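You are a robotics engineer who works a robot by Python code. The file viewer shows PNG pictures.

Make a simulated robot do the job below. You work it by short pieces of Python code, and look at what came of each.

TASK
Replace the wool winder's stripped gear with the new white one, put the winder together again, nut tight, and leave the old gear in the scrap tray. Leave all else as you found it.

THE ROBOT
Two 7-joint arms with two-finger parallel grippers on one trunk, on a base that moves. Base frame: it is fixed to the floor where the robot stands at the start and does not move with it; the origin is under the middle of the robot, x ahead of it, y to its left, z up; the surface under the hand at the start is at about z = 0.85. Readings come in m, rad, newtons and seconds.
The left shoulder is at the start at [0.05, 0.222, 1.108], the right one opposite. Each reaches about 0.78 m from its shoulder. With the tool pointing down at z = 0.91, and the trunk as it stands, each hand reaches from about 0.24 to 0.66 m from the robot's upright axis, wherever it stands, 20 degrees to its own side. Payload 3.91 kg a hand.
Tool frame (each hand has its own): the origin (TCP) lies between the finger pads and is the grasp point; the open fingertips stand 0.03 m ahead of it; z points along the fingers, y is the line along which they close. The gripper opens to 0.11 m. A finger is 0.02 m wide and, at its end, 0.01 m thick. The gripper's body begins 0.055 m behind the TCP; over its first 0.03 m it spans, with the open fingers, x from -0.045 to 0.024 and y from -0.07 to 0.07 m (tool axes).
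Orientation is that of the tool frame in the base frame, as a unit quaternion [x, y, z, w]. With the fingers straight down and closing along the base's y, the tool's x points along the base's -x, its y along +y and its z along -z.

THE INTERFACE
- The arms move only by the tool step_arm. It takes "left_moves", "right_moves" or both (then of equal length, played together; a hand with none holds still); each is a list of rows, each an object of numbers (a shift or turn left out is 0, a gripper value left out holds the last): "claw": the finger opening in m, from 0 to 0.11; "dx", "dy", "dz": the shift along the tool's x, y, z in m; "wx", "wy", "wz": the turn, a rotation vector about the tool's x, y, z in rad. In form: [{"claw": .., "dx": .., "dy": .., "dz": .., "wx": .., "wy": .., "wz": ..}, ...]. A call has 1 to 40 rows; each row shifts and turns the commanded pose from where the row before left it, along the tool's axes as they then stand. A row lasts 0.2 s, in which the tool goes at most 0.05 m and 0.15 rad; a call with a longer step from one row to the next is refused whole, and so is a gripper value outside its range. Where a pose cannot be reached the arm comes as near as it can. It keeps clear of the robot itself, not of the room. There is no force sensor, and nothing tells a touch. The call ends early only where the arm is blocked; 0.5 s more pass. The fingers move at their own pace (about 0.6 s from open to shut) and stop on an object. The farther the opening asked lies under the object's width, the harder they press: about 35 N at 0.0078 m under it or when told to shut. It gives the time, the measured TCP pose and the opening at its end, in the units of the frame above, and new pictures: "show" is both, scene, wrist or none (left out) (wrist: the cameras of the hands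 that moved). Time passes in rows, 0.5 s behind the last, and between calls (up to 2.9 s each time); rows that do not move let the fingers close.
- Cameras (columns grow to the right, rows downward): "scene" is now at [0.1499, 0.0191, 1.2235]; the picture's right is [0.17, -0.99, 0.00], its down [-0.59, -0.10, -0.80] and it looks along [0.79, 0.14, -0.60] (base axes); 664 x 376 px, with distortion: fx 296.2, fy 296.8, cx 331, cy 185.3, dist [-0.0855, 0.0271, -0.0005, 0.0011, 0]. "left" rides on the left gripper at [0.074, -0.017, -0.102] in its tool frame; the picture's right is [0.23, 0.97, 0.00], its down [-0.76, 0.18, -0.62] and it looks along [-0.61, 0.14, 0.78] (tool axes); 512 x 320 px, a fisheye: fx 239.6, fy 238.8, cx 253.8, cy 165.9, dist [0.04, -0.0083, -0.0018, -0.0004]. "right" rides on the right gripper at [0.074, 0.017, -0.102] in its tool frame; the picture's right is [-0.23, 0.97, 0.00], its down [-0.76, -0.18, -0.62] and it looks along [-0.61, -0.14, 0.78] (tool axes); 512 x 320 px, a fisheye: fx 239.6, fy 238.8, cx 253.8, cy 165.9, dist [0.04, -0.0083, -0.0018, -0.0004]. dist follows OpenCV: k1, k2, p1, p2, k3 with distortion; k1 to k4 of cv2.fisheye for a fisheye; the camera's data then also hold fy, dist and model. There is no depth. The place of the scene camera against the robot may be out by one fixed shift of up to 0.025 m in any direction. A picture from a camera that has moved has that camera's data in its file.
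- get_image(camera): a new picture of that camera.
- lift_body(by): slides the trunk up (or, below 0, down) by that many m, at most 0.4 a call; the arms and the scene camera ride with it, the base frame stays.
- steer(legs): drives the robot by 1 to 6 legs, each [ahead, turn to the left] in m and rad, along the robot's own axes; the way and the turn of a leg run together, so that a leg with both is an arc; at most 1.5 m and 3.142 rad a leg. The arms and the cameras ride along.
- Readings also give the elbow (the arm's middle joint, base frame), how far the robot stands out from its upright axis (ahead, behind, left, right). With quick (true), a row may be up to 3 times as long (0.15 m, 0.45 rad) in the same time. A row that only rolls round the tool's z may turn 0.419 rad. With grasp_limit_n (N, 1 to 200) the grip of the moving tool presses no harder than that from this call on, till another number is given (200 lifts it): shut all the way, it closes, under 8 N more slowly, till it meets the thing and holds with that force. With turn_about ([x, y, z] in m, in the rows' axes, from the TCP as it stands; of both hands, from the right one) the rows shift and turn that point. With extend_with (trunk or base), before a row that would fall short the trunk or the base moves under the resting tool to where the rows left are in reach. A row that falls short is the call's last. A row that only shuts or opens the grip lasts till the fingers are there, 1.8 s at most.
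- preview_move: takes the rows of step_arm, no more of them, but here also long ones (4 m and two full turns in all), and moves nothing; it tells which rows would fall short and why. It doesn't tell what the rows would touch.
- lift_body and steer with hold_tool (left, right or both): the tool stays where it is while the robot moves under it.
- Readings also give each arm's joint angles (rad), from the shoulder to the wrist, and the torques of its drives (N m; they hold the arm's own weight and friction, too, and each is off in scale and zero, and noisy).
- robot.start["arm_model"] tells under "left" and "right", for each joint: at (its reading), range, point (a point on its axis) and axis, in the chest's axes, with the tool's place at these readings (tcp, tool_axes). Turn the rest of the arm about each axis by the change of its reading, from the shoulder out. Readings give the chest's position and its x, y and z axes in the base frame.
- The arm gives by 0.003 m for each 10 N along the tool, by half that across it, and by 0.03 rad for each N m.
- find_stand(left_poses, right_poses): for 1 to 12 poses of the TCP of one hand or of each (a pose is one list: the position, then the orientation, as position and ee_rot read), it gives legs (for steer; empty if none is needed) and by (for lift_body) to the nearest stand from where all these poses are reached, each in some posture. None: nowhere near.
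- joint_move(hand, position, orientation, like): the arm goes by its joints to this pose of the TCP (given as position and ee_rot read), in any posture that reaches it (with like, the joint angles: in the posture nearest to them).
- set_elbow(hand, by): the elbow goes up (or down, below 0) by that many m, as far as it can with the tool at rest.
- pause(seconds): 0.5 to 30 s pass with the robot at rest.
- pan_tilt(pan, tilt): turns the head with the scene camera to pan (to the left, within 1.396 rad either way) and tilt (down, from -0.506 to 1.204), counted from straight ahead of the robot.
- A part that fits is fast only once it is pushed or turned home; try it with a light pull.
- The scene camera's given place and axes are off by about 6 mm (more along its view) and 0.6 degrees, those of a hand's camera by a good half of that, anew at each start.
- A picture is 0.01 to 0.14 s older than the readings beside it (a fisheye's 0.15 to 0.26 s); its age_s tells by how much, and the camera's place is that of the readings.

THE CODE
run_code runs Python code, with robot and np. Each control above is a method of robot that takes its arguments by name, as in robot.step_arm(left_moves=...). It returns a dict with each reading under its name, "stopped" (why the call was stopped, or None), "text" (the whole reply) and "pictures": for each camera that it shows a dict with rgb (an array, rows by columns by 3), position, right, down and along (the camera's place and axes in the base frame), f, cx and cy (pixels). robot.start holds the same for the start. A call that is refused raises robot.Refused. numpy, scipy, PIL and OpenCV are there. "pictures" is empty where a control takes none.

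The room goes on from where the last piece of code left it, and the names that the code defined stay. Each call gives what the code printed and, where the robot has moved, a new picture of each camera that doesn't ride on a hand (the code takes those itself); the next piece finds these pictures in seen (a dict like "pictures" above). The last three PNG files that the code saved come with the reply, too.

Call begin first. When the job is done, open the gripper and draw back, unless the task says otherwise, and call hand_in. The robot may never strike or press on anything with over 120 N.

Request:
begin()

```text
The code runs in /workdir/runs/start0.
clock: 0.0
left_position: [0.3017, 0.1588, 1.1031]
left_ee_rot: [0.001, 1.0, 0.0, 0.0]
left_finger_gap: 0.1098
left_joint angles: [2.194, 0.84, -1.559, 2.129, 2.183, -1.742, 1.346]
left_joint torques: [8.32, -1.73, 5.32, -3.25, 0.08, -0.03, 0.0]
left_elbow: [0.2236, 0.43, 1.2327]
right_position: [0.3834, -0.128, 1.1012]
right_ee_rot: [0.001, 1.0, 0.001, 0.0]
right_finger_gap: 0.11
right_joint angles: [1.922, 0.634, -1.381, 1.817, -1.182, 1.873, -1.868]
right_joint torques: [12.07, -0.78, 5.65, -2.1, 0.01, 0.04, 0.01]
right_elbow: [0.2864, -0.384, 1.1967]
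trunk travel left (down, up): [-0.35, 0.132]
robot x, y, heading: [0.0012, 0.0003, -0.003]
stands out: [0.428, 0.293, 0.489, 0.446]
chest position: [-0.0003, -0.0006, 1.1083]
chest axes: [[1.0, 0.0, 0.0], [0.0, 1.0, 0.0], [0.0, 0.0, 1.0]]
head pan, tilt: [0.171, 0.648]
at 0 s; pictures: scene
```

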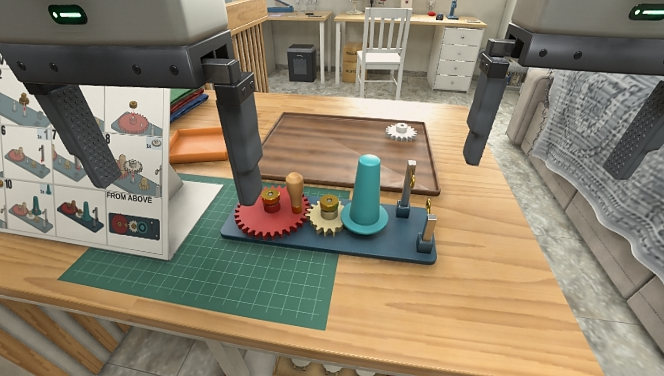

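```python
import numpy as np, cv2
from PIL import Image
print(robot.start.keys())
for k,v in robot.start.items():
    if k not in ('pictures','text'): print(k, v)
def save(p,name,s=2):
    im=Image.fromarray(p['rgb']); im=im.resize((int(im.width*s),int(im.height*s)),Image.LANCZOS); im.save(name)
for c in ['scene','left','right']:
    r=robot.get_image(camera=c)
    p=r['pictures'][c]
    print(c,{k:v for k,v in p.items() if k!='rgb'})
    save(p,c+'.png')
```

```text
dict_keys(['stopped', 'text', 'clock', 'left_position', 'left_ee_rot', 'left_finger_gap', 'left_joint angles', 'left_joint torques', 'left_elbow', 'right_position', 'right_ee_rot', 'right_finger_gap', 'right_joint angles', 'right_joint torques', 'right_elbow', 'trunk travel left (down, up)', 'robot x, y, heading', 'stands out', 'chest position', 'chest axes', 'head pan, tilt', 'pictures', 'arm_model'])
stopped None
clock 0.0
left_position [0.3017, 0.1588, 1.1031]
left_ee_rot [0.001, 1.0, 0.0, 0.0]
left_finger_gap 0.1098
left_joint angles [2.194, 0.84, -1.559, 2.129, 2.183, -1.742, 1.346]
left_joint torques [8.32, -1.73, 5.32, -3.25, 0.08, -0.03, 0.0]
left_elbow [0.2236, 0.43, 1.2327]
right_position [0.3834, -0.128, 1.1012]
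right_ee_rot [0.001, 1.0, 0.001, 0.0]
right_finger_gap 0.11
right_joint angles [1.922, 0.634, -1.381, 1.817, -1.182, 1.873, -1.868]
right_joint torques [12.07, -0.78, 5.65, -2.1, 0.01, 0.04, 0.01]
right_elbow [0.2864, -0.384, 1.1967]
trunk travel left (down, up) [-0.35, 0.132]
robot x, y, heading [0.0012, 0.0003, -0.003]
stands out [0.428, 0.293, 0.489, 0.446]
chest position [-0.0003, -0.0006, 1.1083]
chest axes [[1.0, 0.0, 0.0], [0.0, 1.0, 0.0], [0.0, 0.0, 1.0]]
head pan, tilt [0.171, 0.648]
arm_model {'left': {'at': [2.19458, 0.84038, -1.55945, 2.12948, 2.18323, -1.74166, 1.34582], 'range': [[-1.15192, 2.96706], [-0.40143, 2.56563], [-2.56563, 2.56563], [0.03491, 2.51327], [-2.86234, 2.86234], [-2.00713, 2.00713], [-3.00197, 3.00197]], 'point': [[0.05, 0.1578, 0.0], [0.05, 0.2222, 0.0], [0.0983, 0.2887, 0.0348], [0.2231, 0.4306, 0.1249], [0.2589, 0.3476, 0.1519], [0.302, 0.1595, 0.1852], [0.302, 0.1595, 0.1302]], 'axis': [[0.0, -1.0, 0.0], [-0.5841, 0.0, 0.8117], [-0.5415, -0.7449, -0.3897], [0.591, -0.0076, -0.8067], [-0.22, 0.9605, -0.1702], [-0.9748, -0.2231, 0.0007], [0.0006, 0.0004, 1.0]], 'slides': [False, False, False, False, False, False, False], 'tcp': [0.3019, 0.1594, -0.0048], 'tool_axes': [[-1.0, 0.0, 0.0006], [0.0, 1.0, -0.0004], [-0.0006, -0.0004, -1.0]]}, 'right': {'at': [1.92196, 0.6339, -1.37986, 1.81724, -1.18246, 1.87274, -1.86785], 'range': [[-1.15192, 2.96706], [-0.40143, 2.56563], [-2.56563, 2.56563], [0.03491, 2.51327], [-2.86234, 2.86234], [-2.00713, 2.00713], [-3.00197, 3.00197]], 'point': [[0.05, -0.1578, 0.0], [0.05, -0.2222, 0.0], [0.1175, -0.2751, 0.0247], [0.2848, -0.3827, 0.09], [0.3277, -0.3063, 0.1248], [0.3829, -0.1278, 0.1834], [0.3829, -0.1277, 0.1284]], 'axis': [[0.0, -1.0, 0.0], [0.344, 0.0, -0.939], [0.7565, -0.5923, 0.2772], [-0.4433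, -0.1528, 0.8833], [0.2817, 0.9117, 0.2991], [-0.9555, 0.2951, 0.0003], [0.0002, 0.0018, -1.0]], 'slides': [False, False, False, False, False, False, False], 'tcp': [0.3829, -0.1274, -0.0066], 'tool_axes': [[-1.0, 0.0025, -0.0002], [0.0025, 1.0, 0.0018], [0.0002, 0.0018, -1.0]]}}
scene {'position': array([0.1499, 0.0191, 1.2235]), 'right': array([ 0.171 , -0.9853,  0.    ]), 'down': array([-0.5945, -0.1032, -0.7974]), 'along': array([ 0.7857,  0.1364, -0.6034]), 'f': 296.2, 'cx': 331.0, 'cy': 185.3, 'fy': 296.8, 'dist': array([-0.0855,  0.0271, -0.0005,  0.0011,  0.    ]), 'model': 'radial', 'age_s': 0.043}
left {'position': array([0.2272, 0.1439, 1.205 ]), 'right': array([-2.280e-01,  9.736e-01,  8.000e-04]), 'down': array([0.7619, 0.178 , 0.6228]), 'along': array([ 0.6062,  0.1425, -0.7824]), 'f': 239.6, 'cx': 253.8, 'cy': 165.9, 'fy': 238.8, 'dist': array([ 0.04  , -0.0083, -0.0018, -0.0004]), 'model': 'fisheye', 'age_s': 0.21}
right {'position': array([ 0.3079, -0.1109,  1.2035]), 'right': array([0.2281, 0.9737, 0.0011]), 'down': array([ 0.7608, -0.1789,  0.6238]), 'along': array([ 0.6076, -0.1414, -0.7816]), 'f': 239.6, 'cx': 253.8, 'cy': 165.9, 'fy': 238.8, 'dist': array([ 0.04  , -0.0083, -0.0018, -0.0004]), 'model': 'fisheye', 'age_s': 0.196}
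at 0 s; pictures: scene.png, left.png, right.png
```

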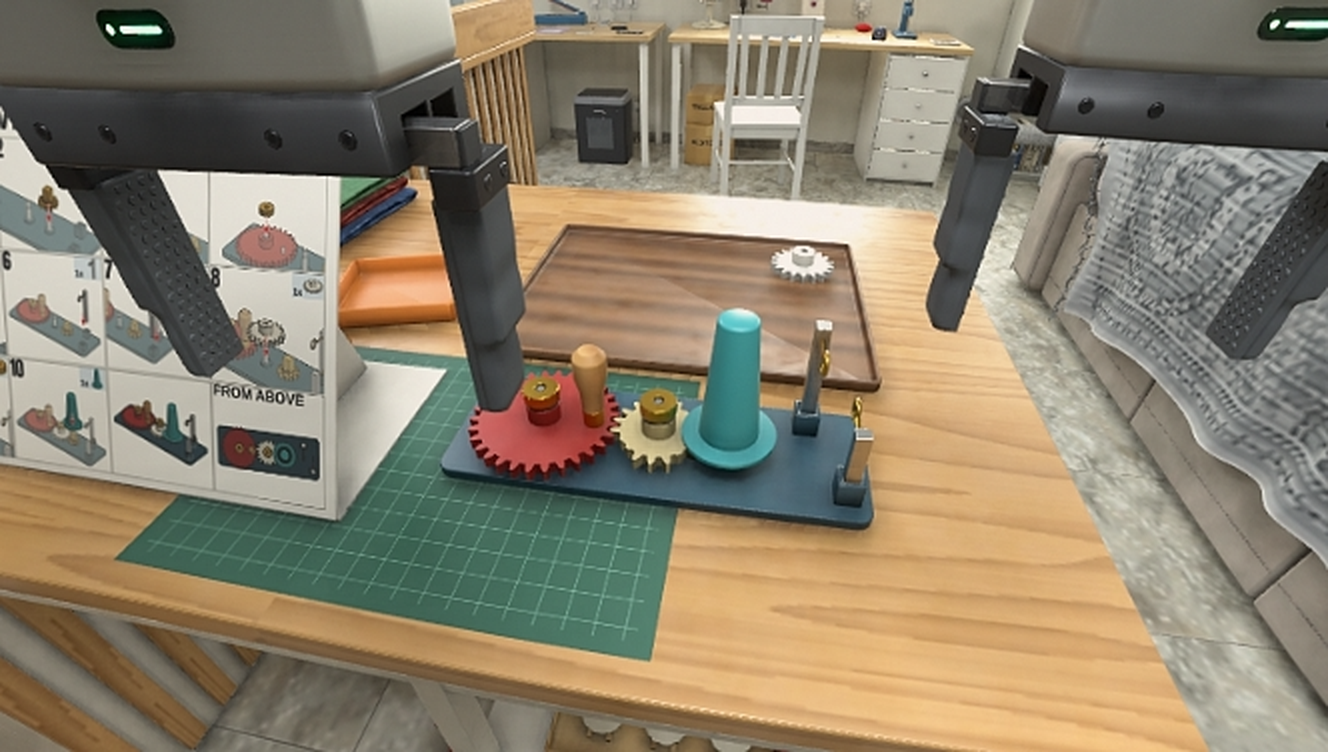

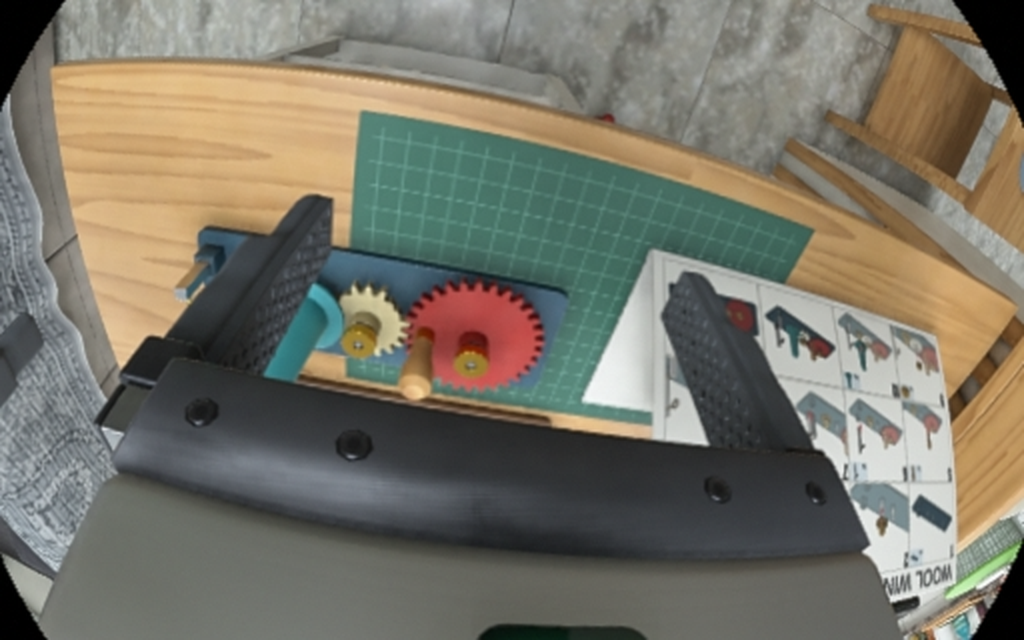

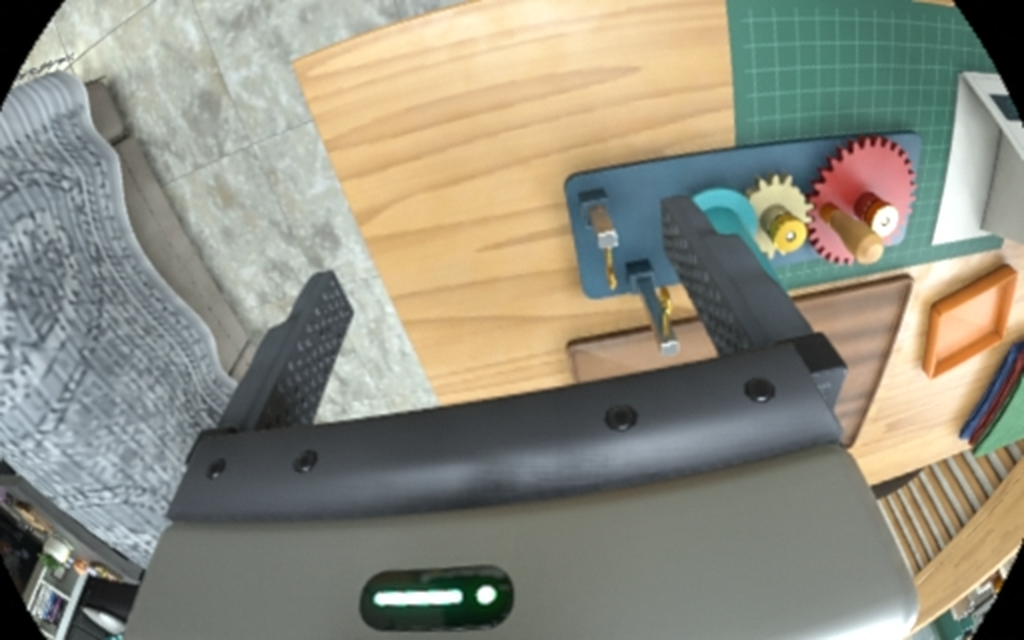

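```python
from scipy.spatial.transform import Rotation as Rot
import pickle
S={'r':robot.start}
def upd(r):
    if 'left_position' in r: S['r']=r
    return r
def pose(h):
    r=S['r']; return np.array(r[h+'_position']), Rot.from_quat(r[h+'_ee_rot'])
CMD={h:pose(h) for h in ('left','right')}
def Rdown(yaw_deg=0,tilt_deg=0):
    # fingers down, yawed about base z; tilt: about tool y
    return Rot.from_euler('z',yaw_deg,degrees=True)*Rot.from_quat([0,1,0,0])*Rot.from_euler('y',tilt_deg,degrees=True)
def plan(p0,R0,p1,R1,step=0.03,rstep=0.12,claw=None,nmin=1):
    p0=np.array(p0,float);p1=np.array(p1,float)
    rv=(R0.inv()*R1).as_rotvec()
    n=int(max(nmin,np.ceil(np.linalg.norm(p1-p0)/step),np.ceil(np.linalg.norm(rv)/rstep)))
    rows=[];R=R0
    for i in range(n):
        d=R.inv().apply((p1-p0)/n); w=rv/n
        row=dict(dx=float(d[0]),dy=float(d[1]),dz=float(d[2]),wx=float(w[0]),wy=float(w[1]),wz=float(w[2]))
        if claw is not None: row['claw']=claw
        rows.append(row); R=R*Rot.from_rotvec(w)
    return rows
def rep(h,r=None):
    r=r or S['r']; p,R=pose(h)
    e=(R*Rot.from_quat([0,1,0,0]).inv()).as_euler('ZYX',degrees=True)
    print(h,'t',r['clock'],'p',p,'ypr',np.round(e,1),'gap',r[h+'_finger_gap'],'stop',r.get('stopped'))
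def go(h,p=None,R=None,step=0.03,rstep=0.12,claw=None,quiet=False,**kw):
    p0,R0=pose(h)
    if p is None:p=p0
    if R is None:R=R0
    rows=plan(p0,R0,p,R,step,rstep,claw)
    for i in range(0,len(rows),40):
        r=upd(robot.step_arm(**{h+'_moves':rows[i:i+40]},**kw))
        if r['stopped']: break
    if not quiet or r['stopped']: rep(h)
    return r
def pic(c):
    r=robot.get_image(camera=c); return r['pictures'][c]
def Kof(p): return np.array([[p['f'],0,p['cx']],[0,p['fy'],p['cy']],[0,0,1.]])
def Rcam(p): return np.array([p['right'],p['down'],p['along']])
def ray(p,u,v):
    pt=np.array([[[u,v]]],float)
    if p['model']=='fisheye': n=cv2.fisheye.undistortPoints(pt,Kof(p),np.array(p['dist'],float))[0,0]
    else: n=cv2.undistortPointsIter(pt,Kof(p),np.array(p['dist'],float),None,None,(3,50,1e-9))[0,0]
    d=Rcam(p).T@np.array([n[0],n[1],1]); return np.array(p['position']),d/np.linalg.norm(d)
def onz(p,u,v,z):
    o,d=ray(p,u,v); return o+d*(z-o[2])/d[2]
def proj(p,X):
    X=np.atleast_2d(np.array(X,float)); Xc=(X-p['position'])@Rcam(p).T
    if p['model']=='fisheye':
        r=np.hypot(Xc[:,0],Xc[:,1]); th=np.arctan2(r,Xc[:,2]); k=p['dist']
        td=th*(1+k[0]*th**2+k[1]*th**4+k[2]*th**6+k[3]*th**8); s=td/np.maximum(r,1e-12)
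        return np.stack([p['cx']+p['f']*s*Xc[:,0],p['cy']+p['fy']*s*Xc[:,1]],1)
    return cv2.projectPoints(Xc,np.zeros(3),np.zeros(3),Kof(p),np.array(p['dist'],float))[0][:,0]
def tri(obs):
    A=np.zeros((3,3));b=np.zeros(3);L=[]
    for p,u,v in obs:
        o,d=ray(p,u,v);M=np.eye(3)-np.outer(d,d);A+=M;b+=M@o;L.append((o,M))
    X=np.linalg.solve(A,b); return X,[round(float(np.linalg.norm(M@(X-o))),4) for o,M in L]
def crop(p,box,name,s=6,grid=20):
    x0,y0,x1,y1=box
    im=cv2.resize(np.ascontiguousarray(p['rgb'][y0:y1,x0:x1]),None,fx=s,fy=s,interpolation=cv2.INTER_CUBIC)
    if grid:
        for x in range((x0//grid+1)*grid,x1,grid):
            X=int((x-x0+.5)*s); cv2.line(im,(X,0),(X,10),(255,255,0),1); cv2.putText(im,str(x),(X-12,22),0,0.4,(255,255,0),1)
        for y in range((y0//grid+1)*grid,y1,grid):
            Y=int((y-y0+.5)*s); cv2.line(im,(0,Y),(10,Y),(255,255,0),1); cv2.putText(im,str(y),(12,Y+4),0,0.4,(255,255,0),1)
    Image.fromarray(im).save(name)
np.set_printoptions(precision=4,suppress=True)
P0={c:pic(c) for c in ['scene','left','right']}
s=P0['scene']
for n,uv in dict(sheetBR=(168,259),sheetBL=(0,232),baseFL=(222,237),baseFR=(434,262),tray=(195,160),white=(401,133)).items():
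    print(n,onz(s,*uv,0.85))
print(tri([(s,329,201),(P0['left'],179,171),(P0['right'],394,117)]))
print(tri([(s,270.5,193),(P0['left'],235.5,182),(P0['right'],442,110)]))
go('left',[0.30,0.30,1.28])
r=upd(robot.pan_tilt(pan=0.75,tilt=0.6))
save(r['pictures']['scene'],'scene.png')
```

```text
sheetBR [0.3978 0.3288 0.85  ]
sheetBL [0.392  0.6785 0.85  ]
baseFL [0.4593 0.2631 0.85  ]
baseFR [ 0.467  -0.0904  0.85  ]
tray [0.6793 0.4433 0.85  ]
white [ 0.9032 -0.0453  0.85  ]
(array([0.5056, 0.0778, 0.903 ]), [0.014, 0.0037, 0.0113])
(array([0.5063, 0.1769, 0.9041]), [0.0152, 0.0035, 0.0124])
left t 1.9 p [0.3013 0.2816 1.2566] ypr [-0.   0.1 -0.1] gap 0.1098 stop None
at 3 s; pictures: scene, scene.png
```

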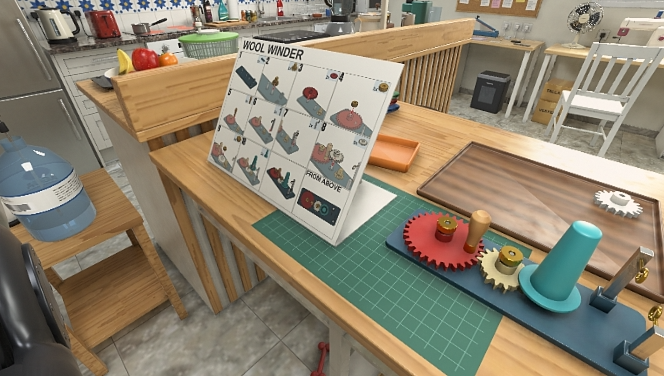

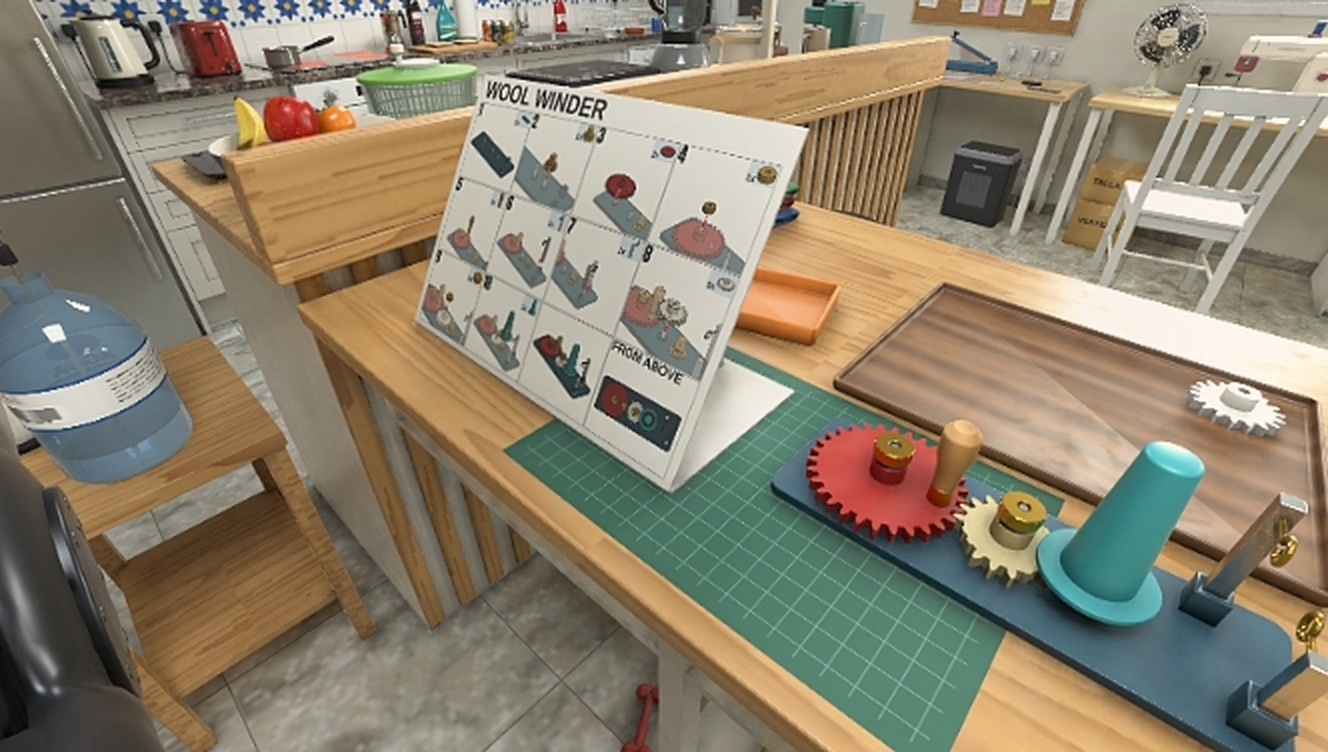

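```python
print(S['r']['text'])
s1=r['pictures']['scene']
for n,uv in dict(sheetBR=(335,245),sheetBL=(208,161),back=(396,195)).items():
    print(n,onz(s1,*uv,0.85))
print(tri([(s,170,88),(s1,403,64)]))
print(tri([(s1,403,64),(P0['right'],484,36)]))
crop(s1,(190,30,420,250),'a.png',5)
```

```text
clock: 3.3
left_position: [0.3013, 0.2812, 1.2562]
left_ee_rot: [-0.001, 1.0, 0.0, -0.001]
left_finger_gap: 0.1098
left_joint angles: [2.958, 0.853, -2.211, 1.655, 2.431, -2.014, 0.709]
left_joint torques: [5.63, -5.11, 4.34, -3.7, 0.07, -0.03, -0.01]
left_elbow: [0.1008, 0.4366, 1.3094]
right_position: [0.3834, -0.128, 1.1012]
right_ee_rot: [0.001, 1.0, 0.001, 0.0]
right_finger_gap: 0.11
right_joint angles: [1.923, 0.634, -1.379, 1.817, -1.182, 1.873, -1.868]
right_joint torques: [12.48, -0.5, 5.23, -2.21, -0.01, 0.07, 0.0]
right_elbow: [0.2864, -0.384, 1.1967]
trunk travel left (down, up): [-0.35, 0.132]
robot x, y, heading: [0.0012, 0.0003, -0.003]
stands out: [0.428, 0.293, 0.509, 0.446]
chest position: [-0.0003, -0.0006, 1.1079]
chest axes: [[1.0, 0.0, 0.0], [0.0, 1.0, 0.0], [0.0, 0.0, 1.0]]
head pan, tilt: [0.75, 0.6]
sheetBR [0.3965 0.3233 0.85  ]
sheetBL [0.3891 0.7658 0.85  ]
back [0.5955 0.3263 0.85  ]
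(array([0.3759, 0.2133, 1.1537]), [0.0178, 0.0178])
(array([0.3206, 0.1213, 1.1209]), [0.0901, 0.0901])
at 3 s; pictures: a.png
```

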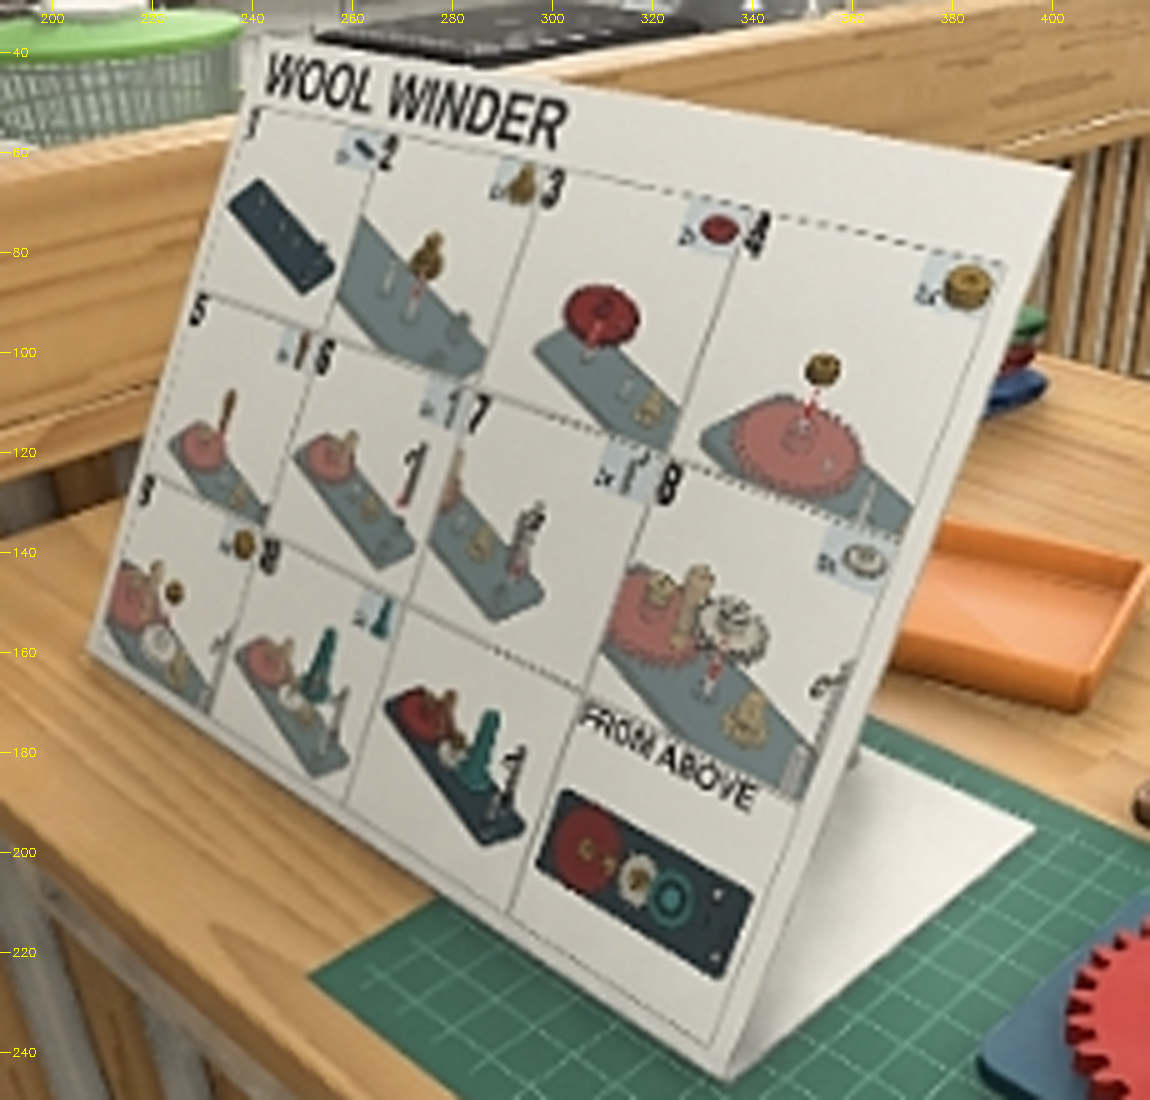

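```python
def ony(p,u,v,y):
    o,d=ray(p,u,v); return o+d*(y-o[1])/d[1]
print(ony(s1,403,64,0.323), ony(s1,239,37,0.766))
for tilt in (-55,55):
    R=Rdown(0,tilt); print(tilt,R.as_matrix())
p0,R0=pose('left')
for tgt,tilt in [([0.34,0.45,1.08],-70),([0.34,0.45,1.08],-55)]:
    R=Rdown(0,tilt)
    print(robot.preview_move(left_moves=plan(p0,R0,tgt,R))['text'])
```

```text
[0.5496 0.323  1.1278] [0.5361 0.766  1.1304]
-55 [[-0.5736  0.      0.8192]
 [ 0.      1.      0.    ]
 [-0.8192  0.     -0.5736]]
55 [[-0.5736  0.     -0.8192]
 [ 0.      1.      0.    ]
 [ 0.8192  0.     -0.5736]]
every row is in reach
every row is in reach
at 3 s; pictures: scene
```

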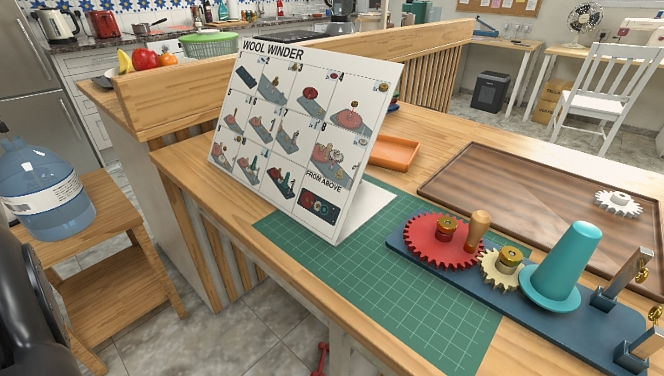

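```python
go('left',[0.36,0.42,1.14],Rdown(0,-45))
go('left',[0.39,0.43,1.05],Rdown(0,-45))
p=pic('left'); 
Image.fromarray(cv2.resize(np.ascontiguousarray(p['rgb'][::-1,::-1][100:]),None,fx=3,fy=3,interpolation=cv2.INTER_CUBIC)).save('a.png')
```

```text
left t 5.0 p [0.3606 0.4201 1.1392] ypr [ -0.2 -45.3  -0. ] gap 0.1098 stop None
left t 6.3 p [0.3911 0.4294 1.0505] ypr [ -0.2 -45.   -0.2] gap 0.1098 stop None
at 6 s; pictures: scene, a.png
```

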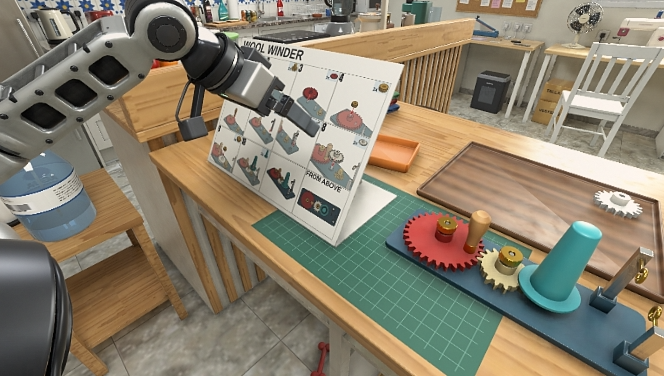

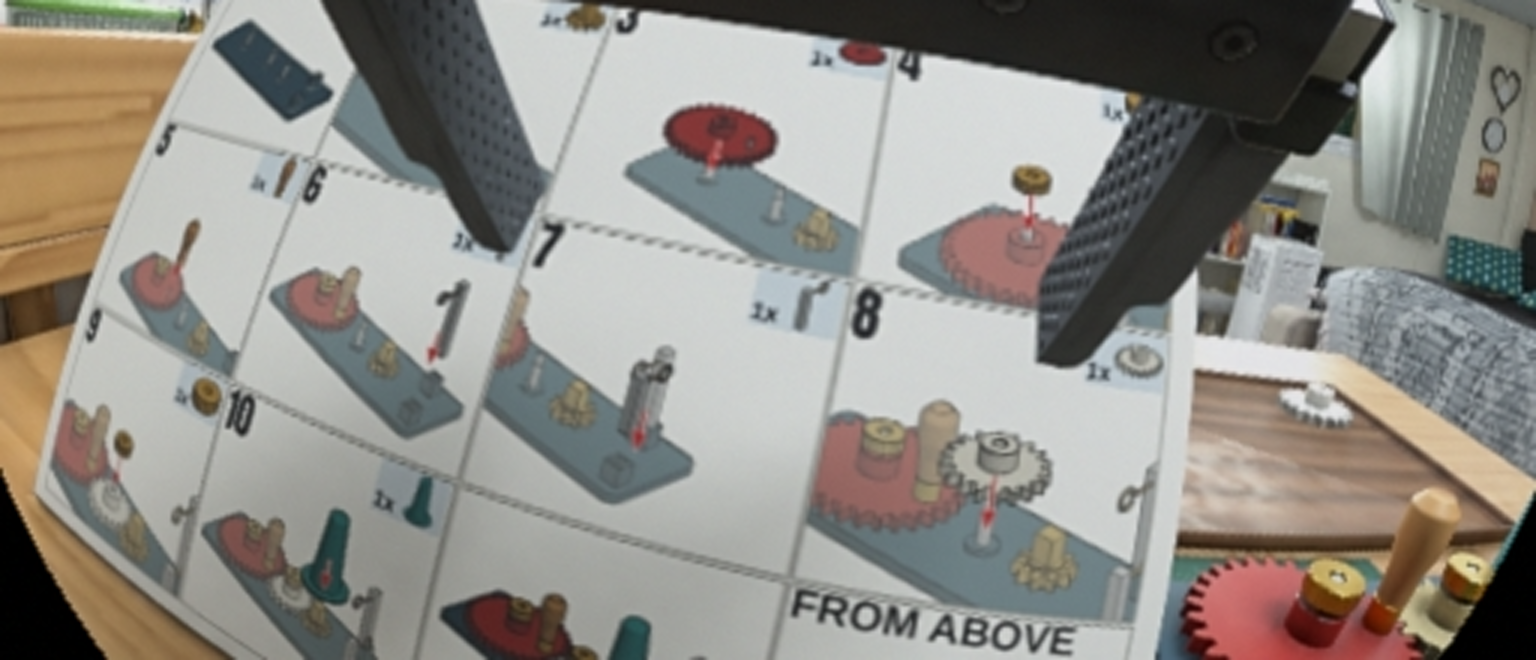

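```python
crop(dict(rgb=p['rgb'][::-1,::-1]),(255,185,400,310),'b.png',8,0)
go('left',[0.365,0.60,0.99],Rdown(0,-45))
p=pic('left'); 
Image.fromarray(cv2.resize(np.ascontiguousarray(p['rgb'][::-1,::-1][100:]),None,fx=3,fy=3,interpolation=cv2.INTER_CUBIC)).save('a.png')
go('left',[0.365,0.44,0.98],Rdown(0,-45))
p=pic('left'); 
Image.fromarray(cv2.resize(np.ascontiguousarray(p['rgb'][::-1,::-1][100:]),None,fx=3,fy=3,interpolation=cv2.INTER_CUBIC)).save('c.png')
```

```text
left t 8.2 p [0.3626 0.5997 0.9909] ypr [  0.3 -45.2  -0.1] gap 0.1098 stop None
left t 9.8 p [0.3668 0.4403 0.9787] ypr [ -0.1 -44.4   0.3] gap 0.1098 stop None
at 10 s; pictures: scene, b.png, a.png, c.png
```

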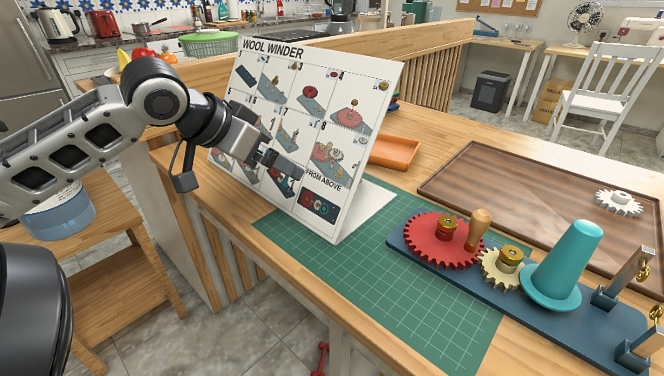

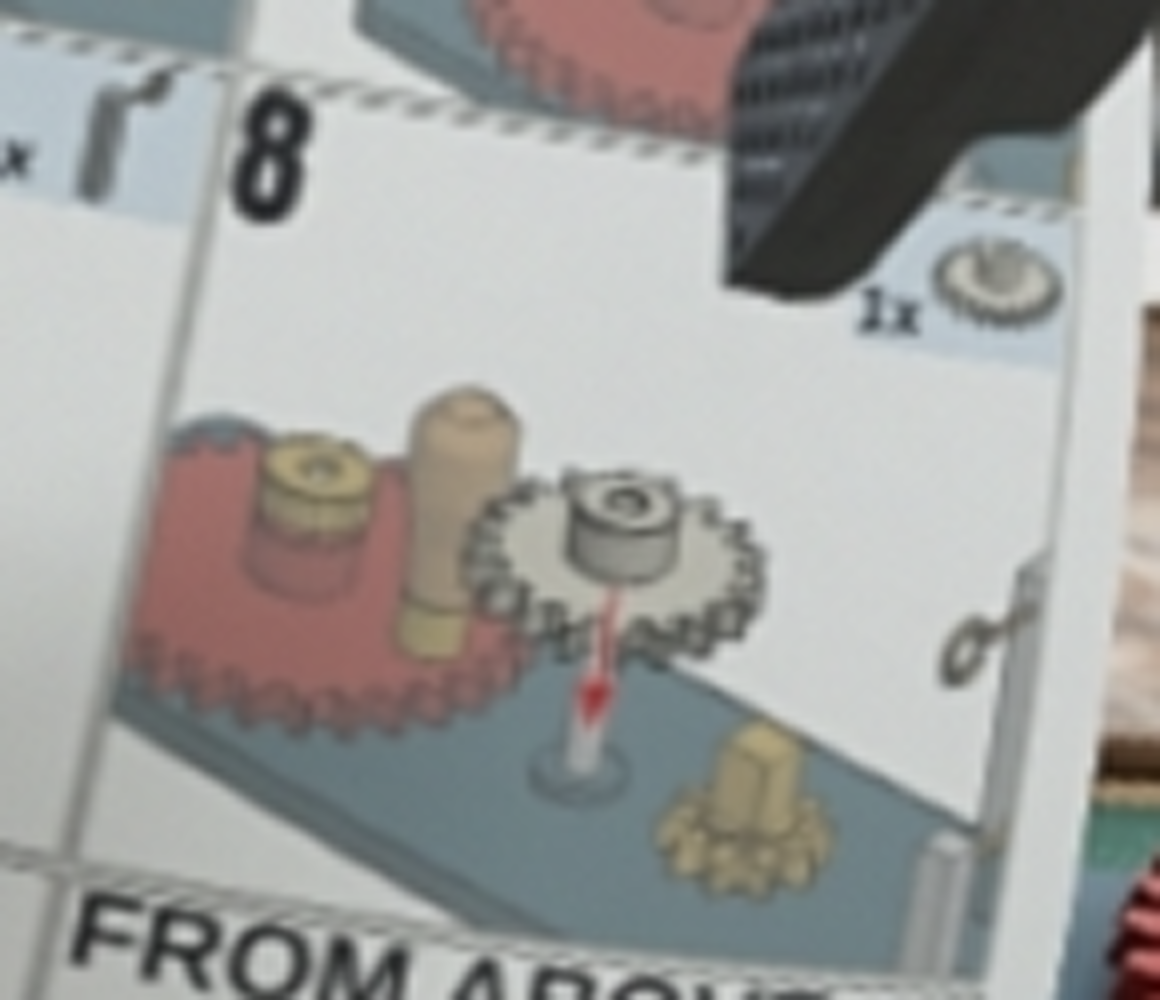

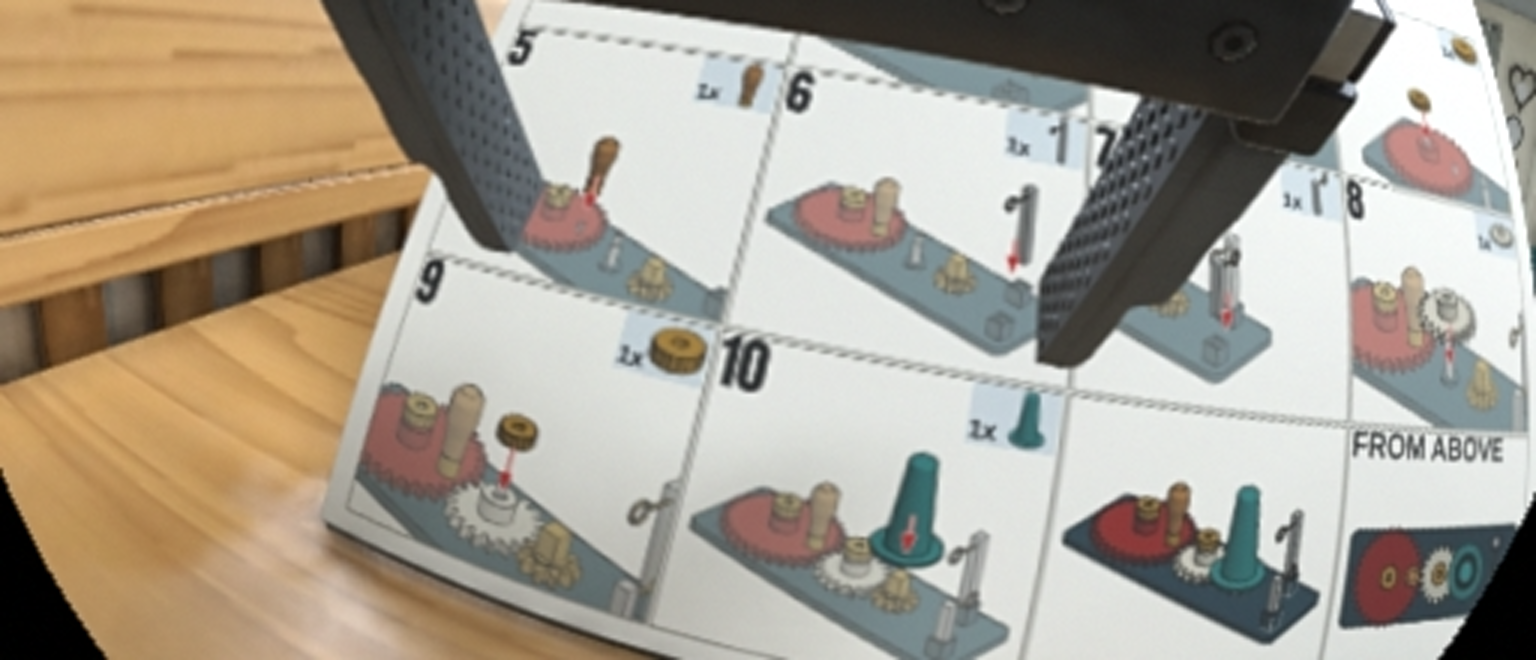

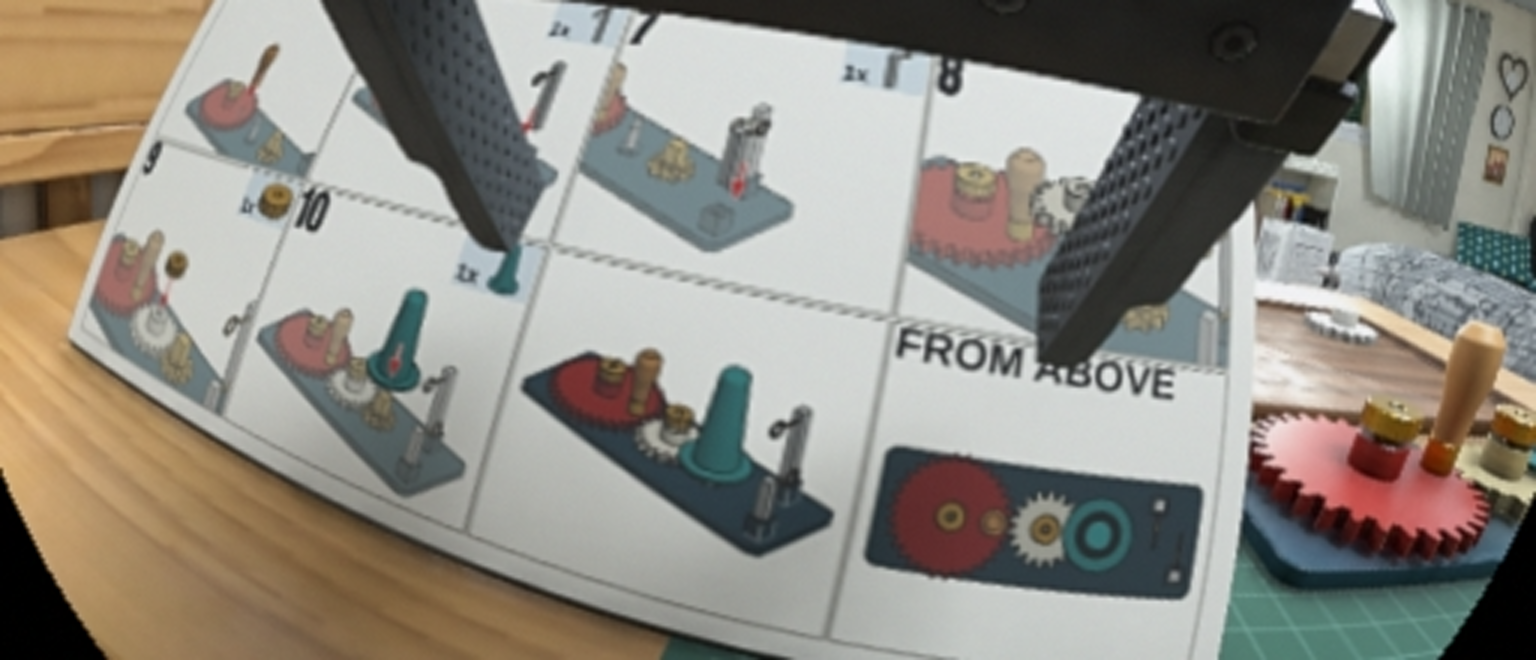

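```python
go('left',[0.34,0.42,1.12],Rdown(0,-45))
go('left',[0.30,0.36,1.15],Rdown(0,0))
r=upd(robot.pan_tilt(pan=0.15,tilt=0.75))
DB=[]
def snap(h,name=None,s=3,flip=False):
    upd(robot.pause(seconds=0.5))
    p=pic(h); p=dict(p); p['cam']=h
    if h!='scene': p['tp'],p['tR']=pose(h)
    DB.append(p); p['id']=len(DB)-1
    if name:
        im=p['rgb']
        if h!='scene': im=im[:230]
        Image.fromarray(cv2.resize(np.ascontiguousarray(im),None,fx=s,fy=s,interpolation=cv2.INTER_CUBIC)).save(name)
    return p
snap('scene')
go('right',[0.46,0.07,1.08],Rdown(0,0))
snap('right','a.png')
go('right',[0.52,0.07,1.05],Rdown(0,0))
snap('right','b.png')
go('right',[0.50,0.07,1.05],Rdown(40,0))
snap('right','c.png')
```

```text
left t 11.3 p [0.3384 0.4202 1.1195] ypr [ -0.1 -45.    0.1] gap 0.1098 stop None
left t 13.2 p [0.2992 0.359  1.1487] ypr [-0.1 -0.1 -0.1] gap 0.1098 stop None
right t 17.2 p [0.4608 0.0706 1.0803] ypr [-0.1  0.1 -0. ] gap 0.11 stop None
right t 18.7 p [0.5192 0.071  1.0496] ypr [-0.1  0.1  0.1] gap 0.11 stop None
right t 20.7 p [0.5002 0.0686 1.0515] ypr [40.6  0.1 -0.3] gap 0.11 stop None
at 21 s; pictures: scene, a.png, b.png, c.png
```

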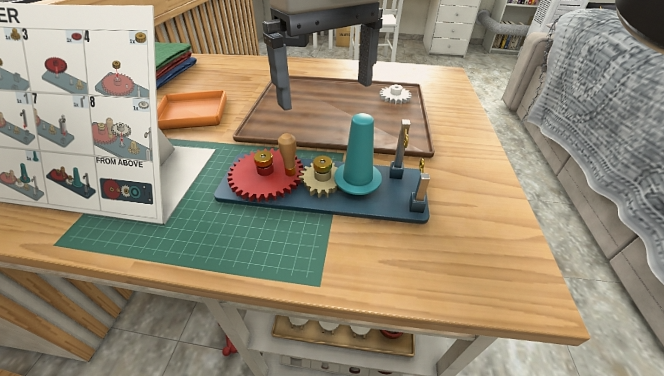

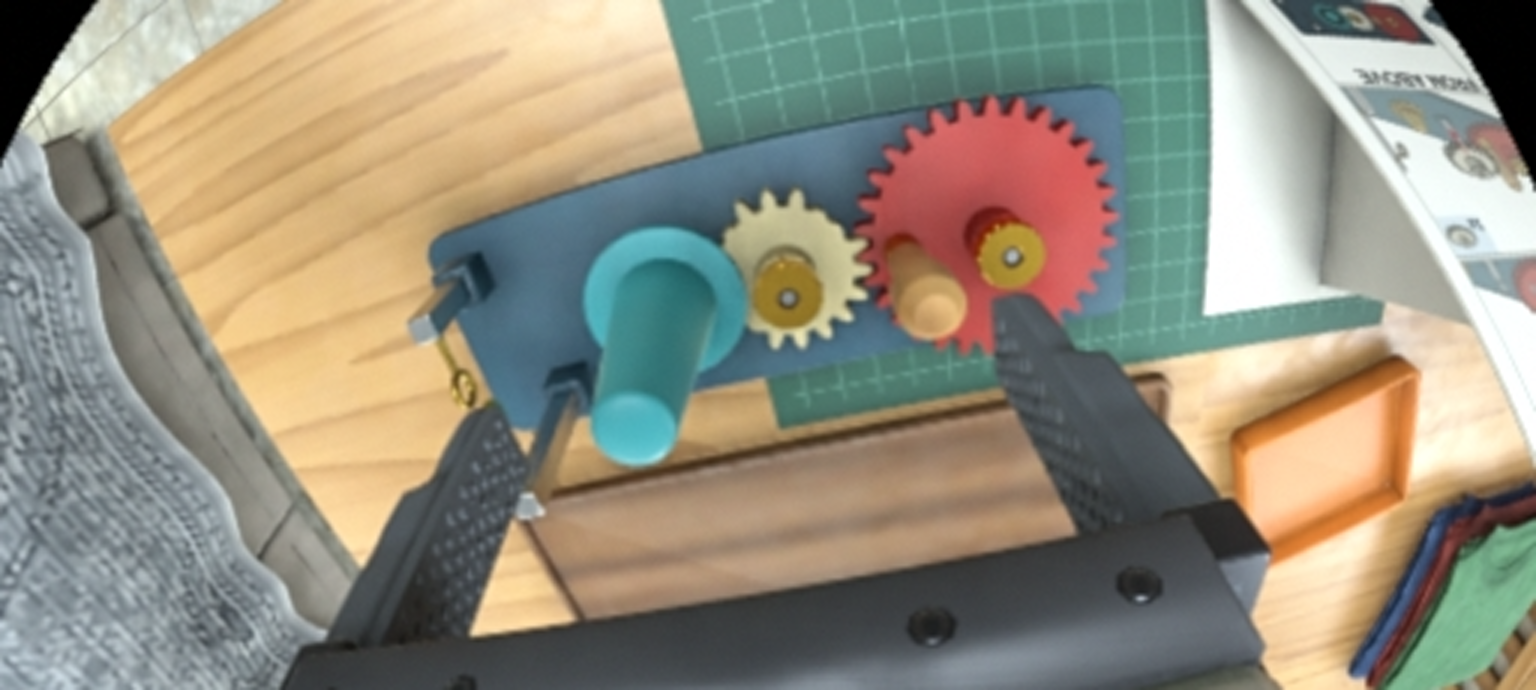

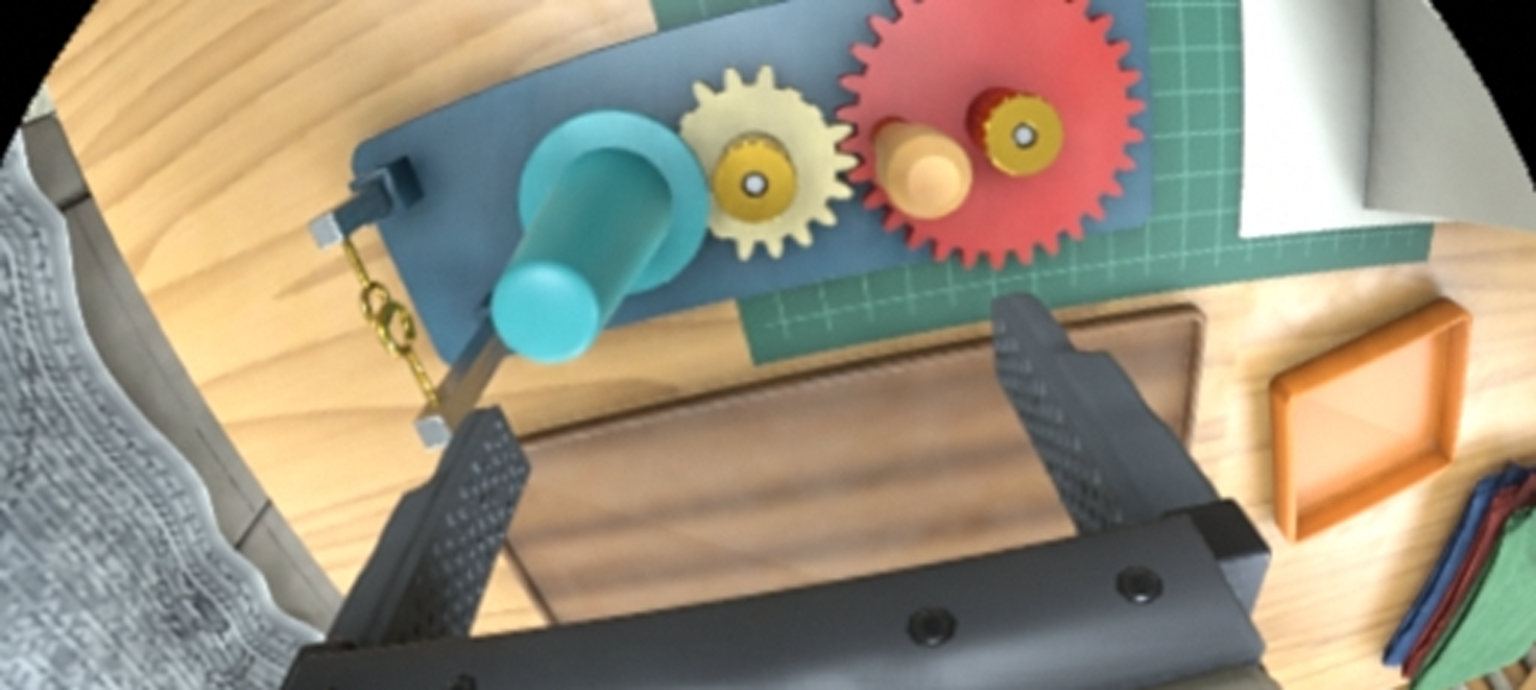

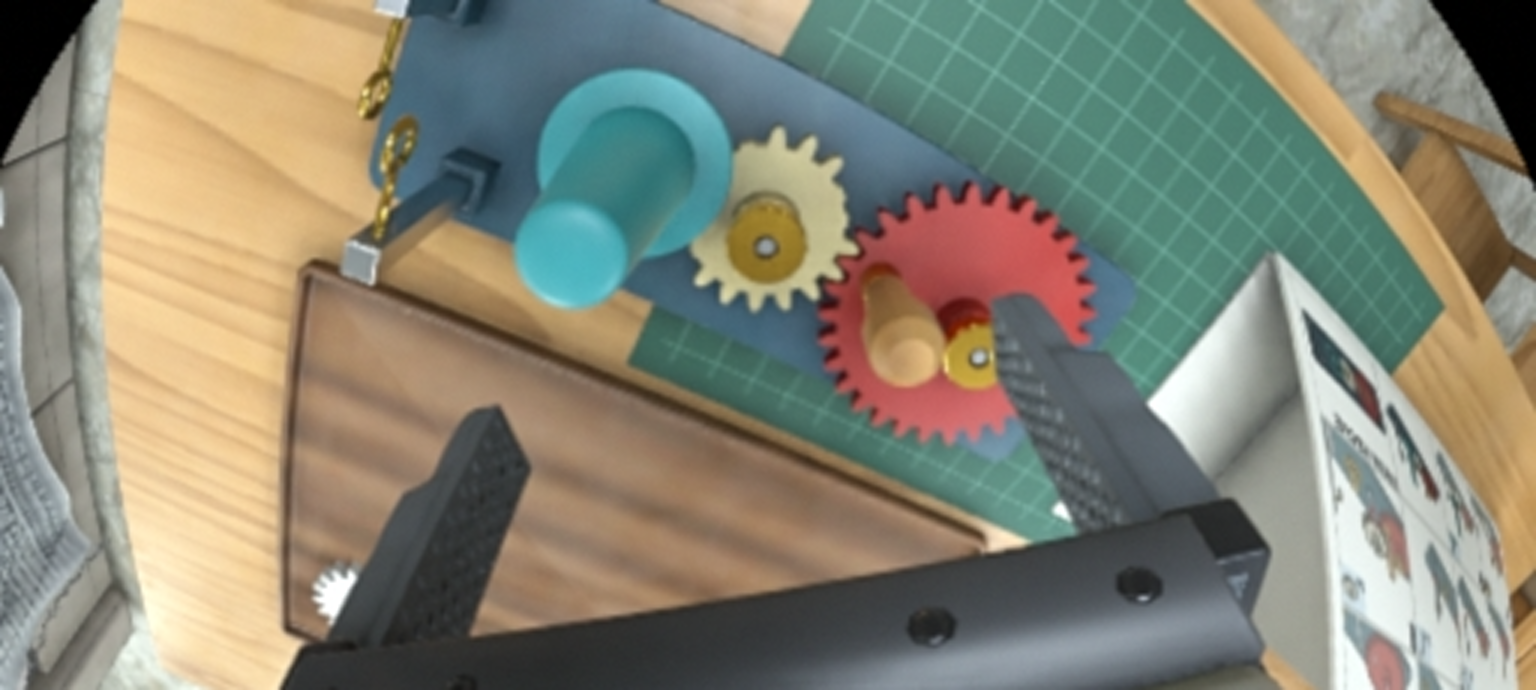

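```python
print(S['r']['right_joint angles'])
for p in DB[1:]:
    print(p['tR'].inv().apply(p['position']-p['tp']), p['tR'].inv().apply(Rcam(p)).round(4).tolist())
go('right',[0.50,0.07,1.06],Rdown(90,0)); snap('right','a.png'); print(S['r']['right_joint angles'])
go('right',[0.50,0.08,1.06],Rdown(135,0)); snap('right','b.png'); print(S['r']['right_joint angles'])
go('right',[0.50,0.08,1.06],Rdown(175,0)); snap('right','c.png'); print(S['r']['right_joint angles'])
```

```text
[1.862, -0.152, -1.581, 0.827, -1.325, 1.73, -2.852]
[ 0.0756  0.0161 -0.1022] [[-0.2275, 0.9737, -0.0024], [-0.7613, -0.1794, -0.6231], [-0.6071, -0.14, 0.7822]]
[ 0.0758  0.0157 -0.1017] [[-0.2275, 0.9738, 0.0012], [-0.7614, -0.1771, -0.6238], [-0.6072, -0.1427, 0.7817]]
[ 0.0752  0.0191 -0.1009] [[-0.2253, 0.9743, 0.0012], [-0.7615, -0.1753, -0.6241], [-0.6077, -0.1414, 0.7814]]
right t 22.3 p [0.4988 0.0683 1.0526] ypr [50.4  0.2 -0.1] gap 0.11 stop None
[1.775, -0.157, -1.386, 0.831, -1.524, 1.82, -3.011]
right t 23.1 p [0.4996 0.0679 1.0513] ypr [50.4  0.1 -0.2] gap 0.11 stop None
[1.775, -0.152, -1.386, 0.834, -1.524, 1.82, -3.009]
right t 24.3 p [0.4986 0.068  1.0513] ypr [50.4  0.2 -0.1] gap 0.11 stop None
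[1.775, -0.148, -1.386, 0.841, -1.522, 1.822, -3.005]
at 25 s; pictures: scene, a.png, b.png, c.png
```

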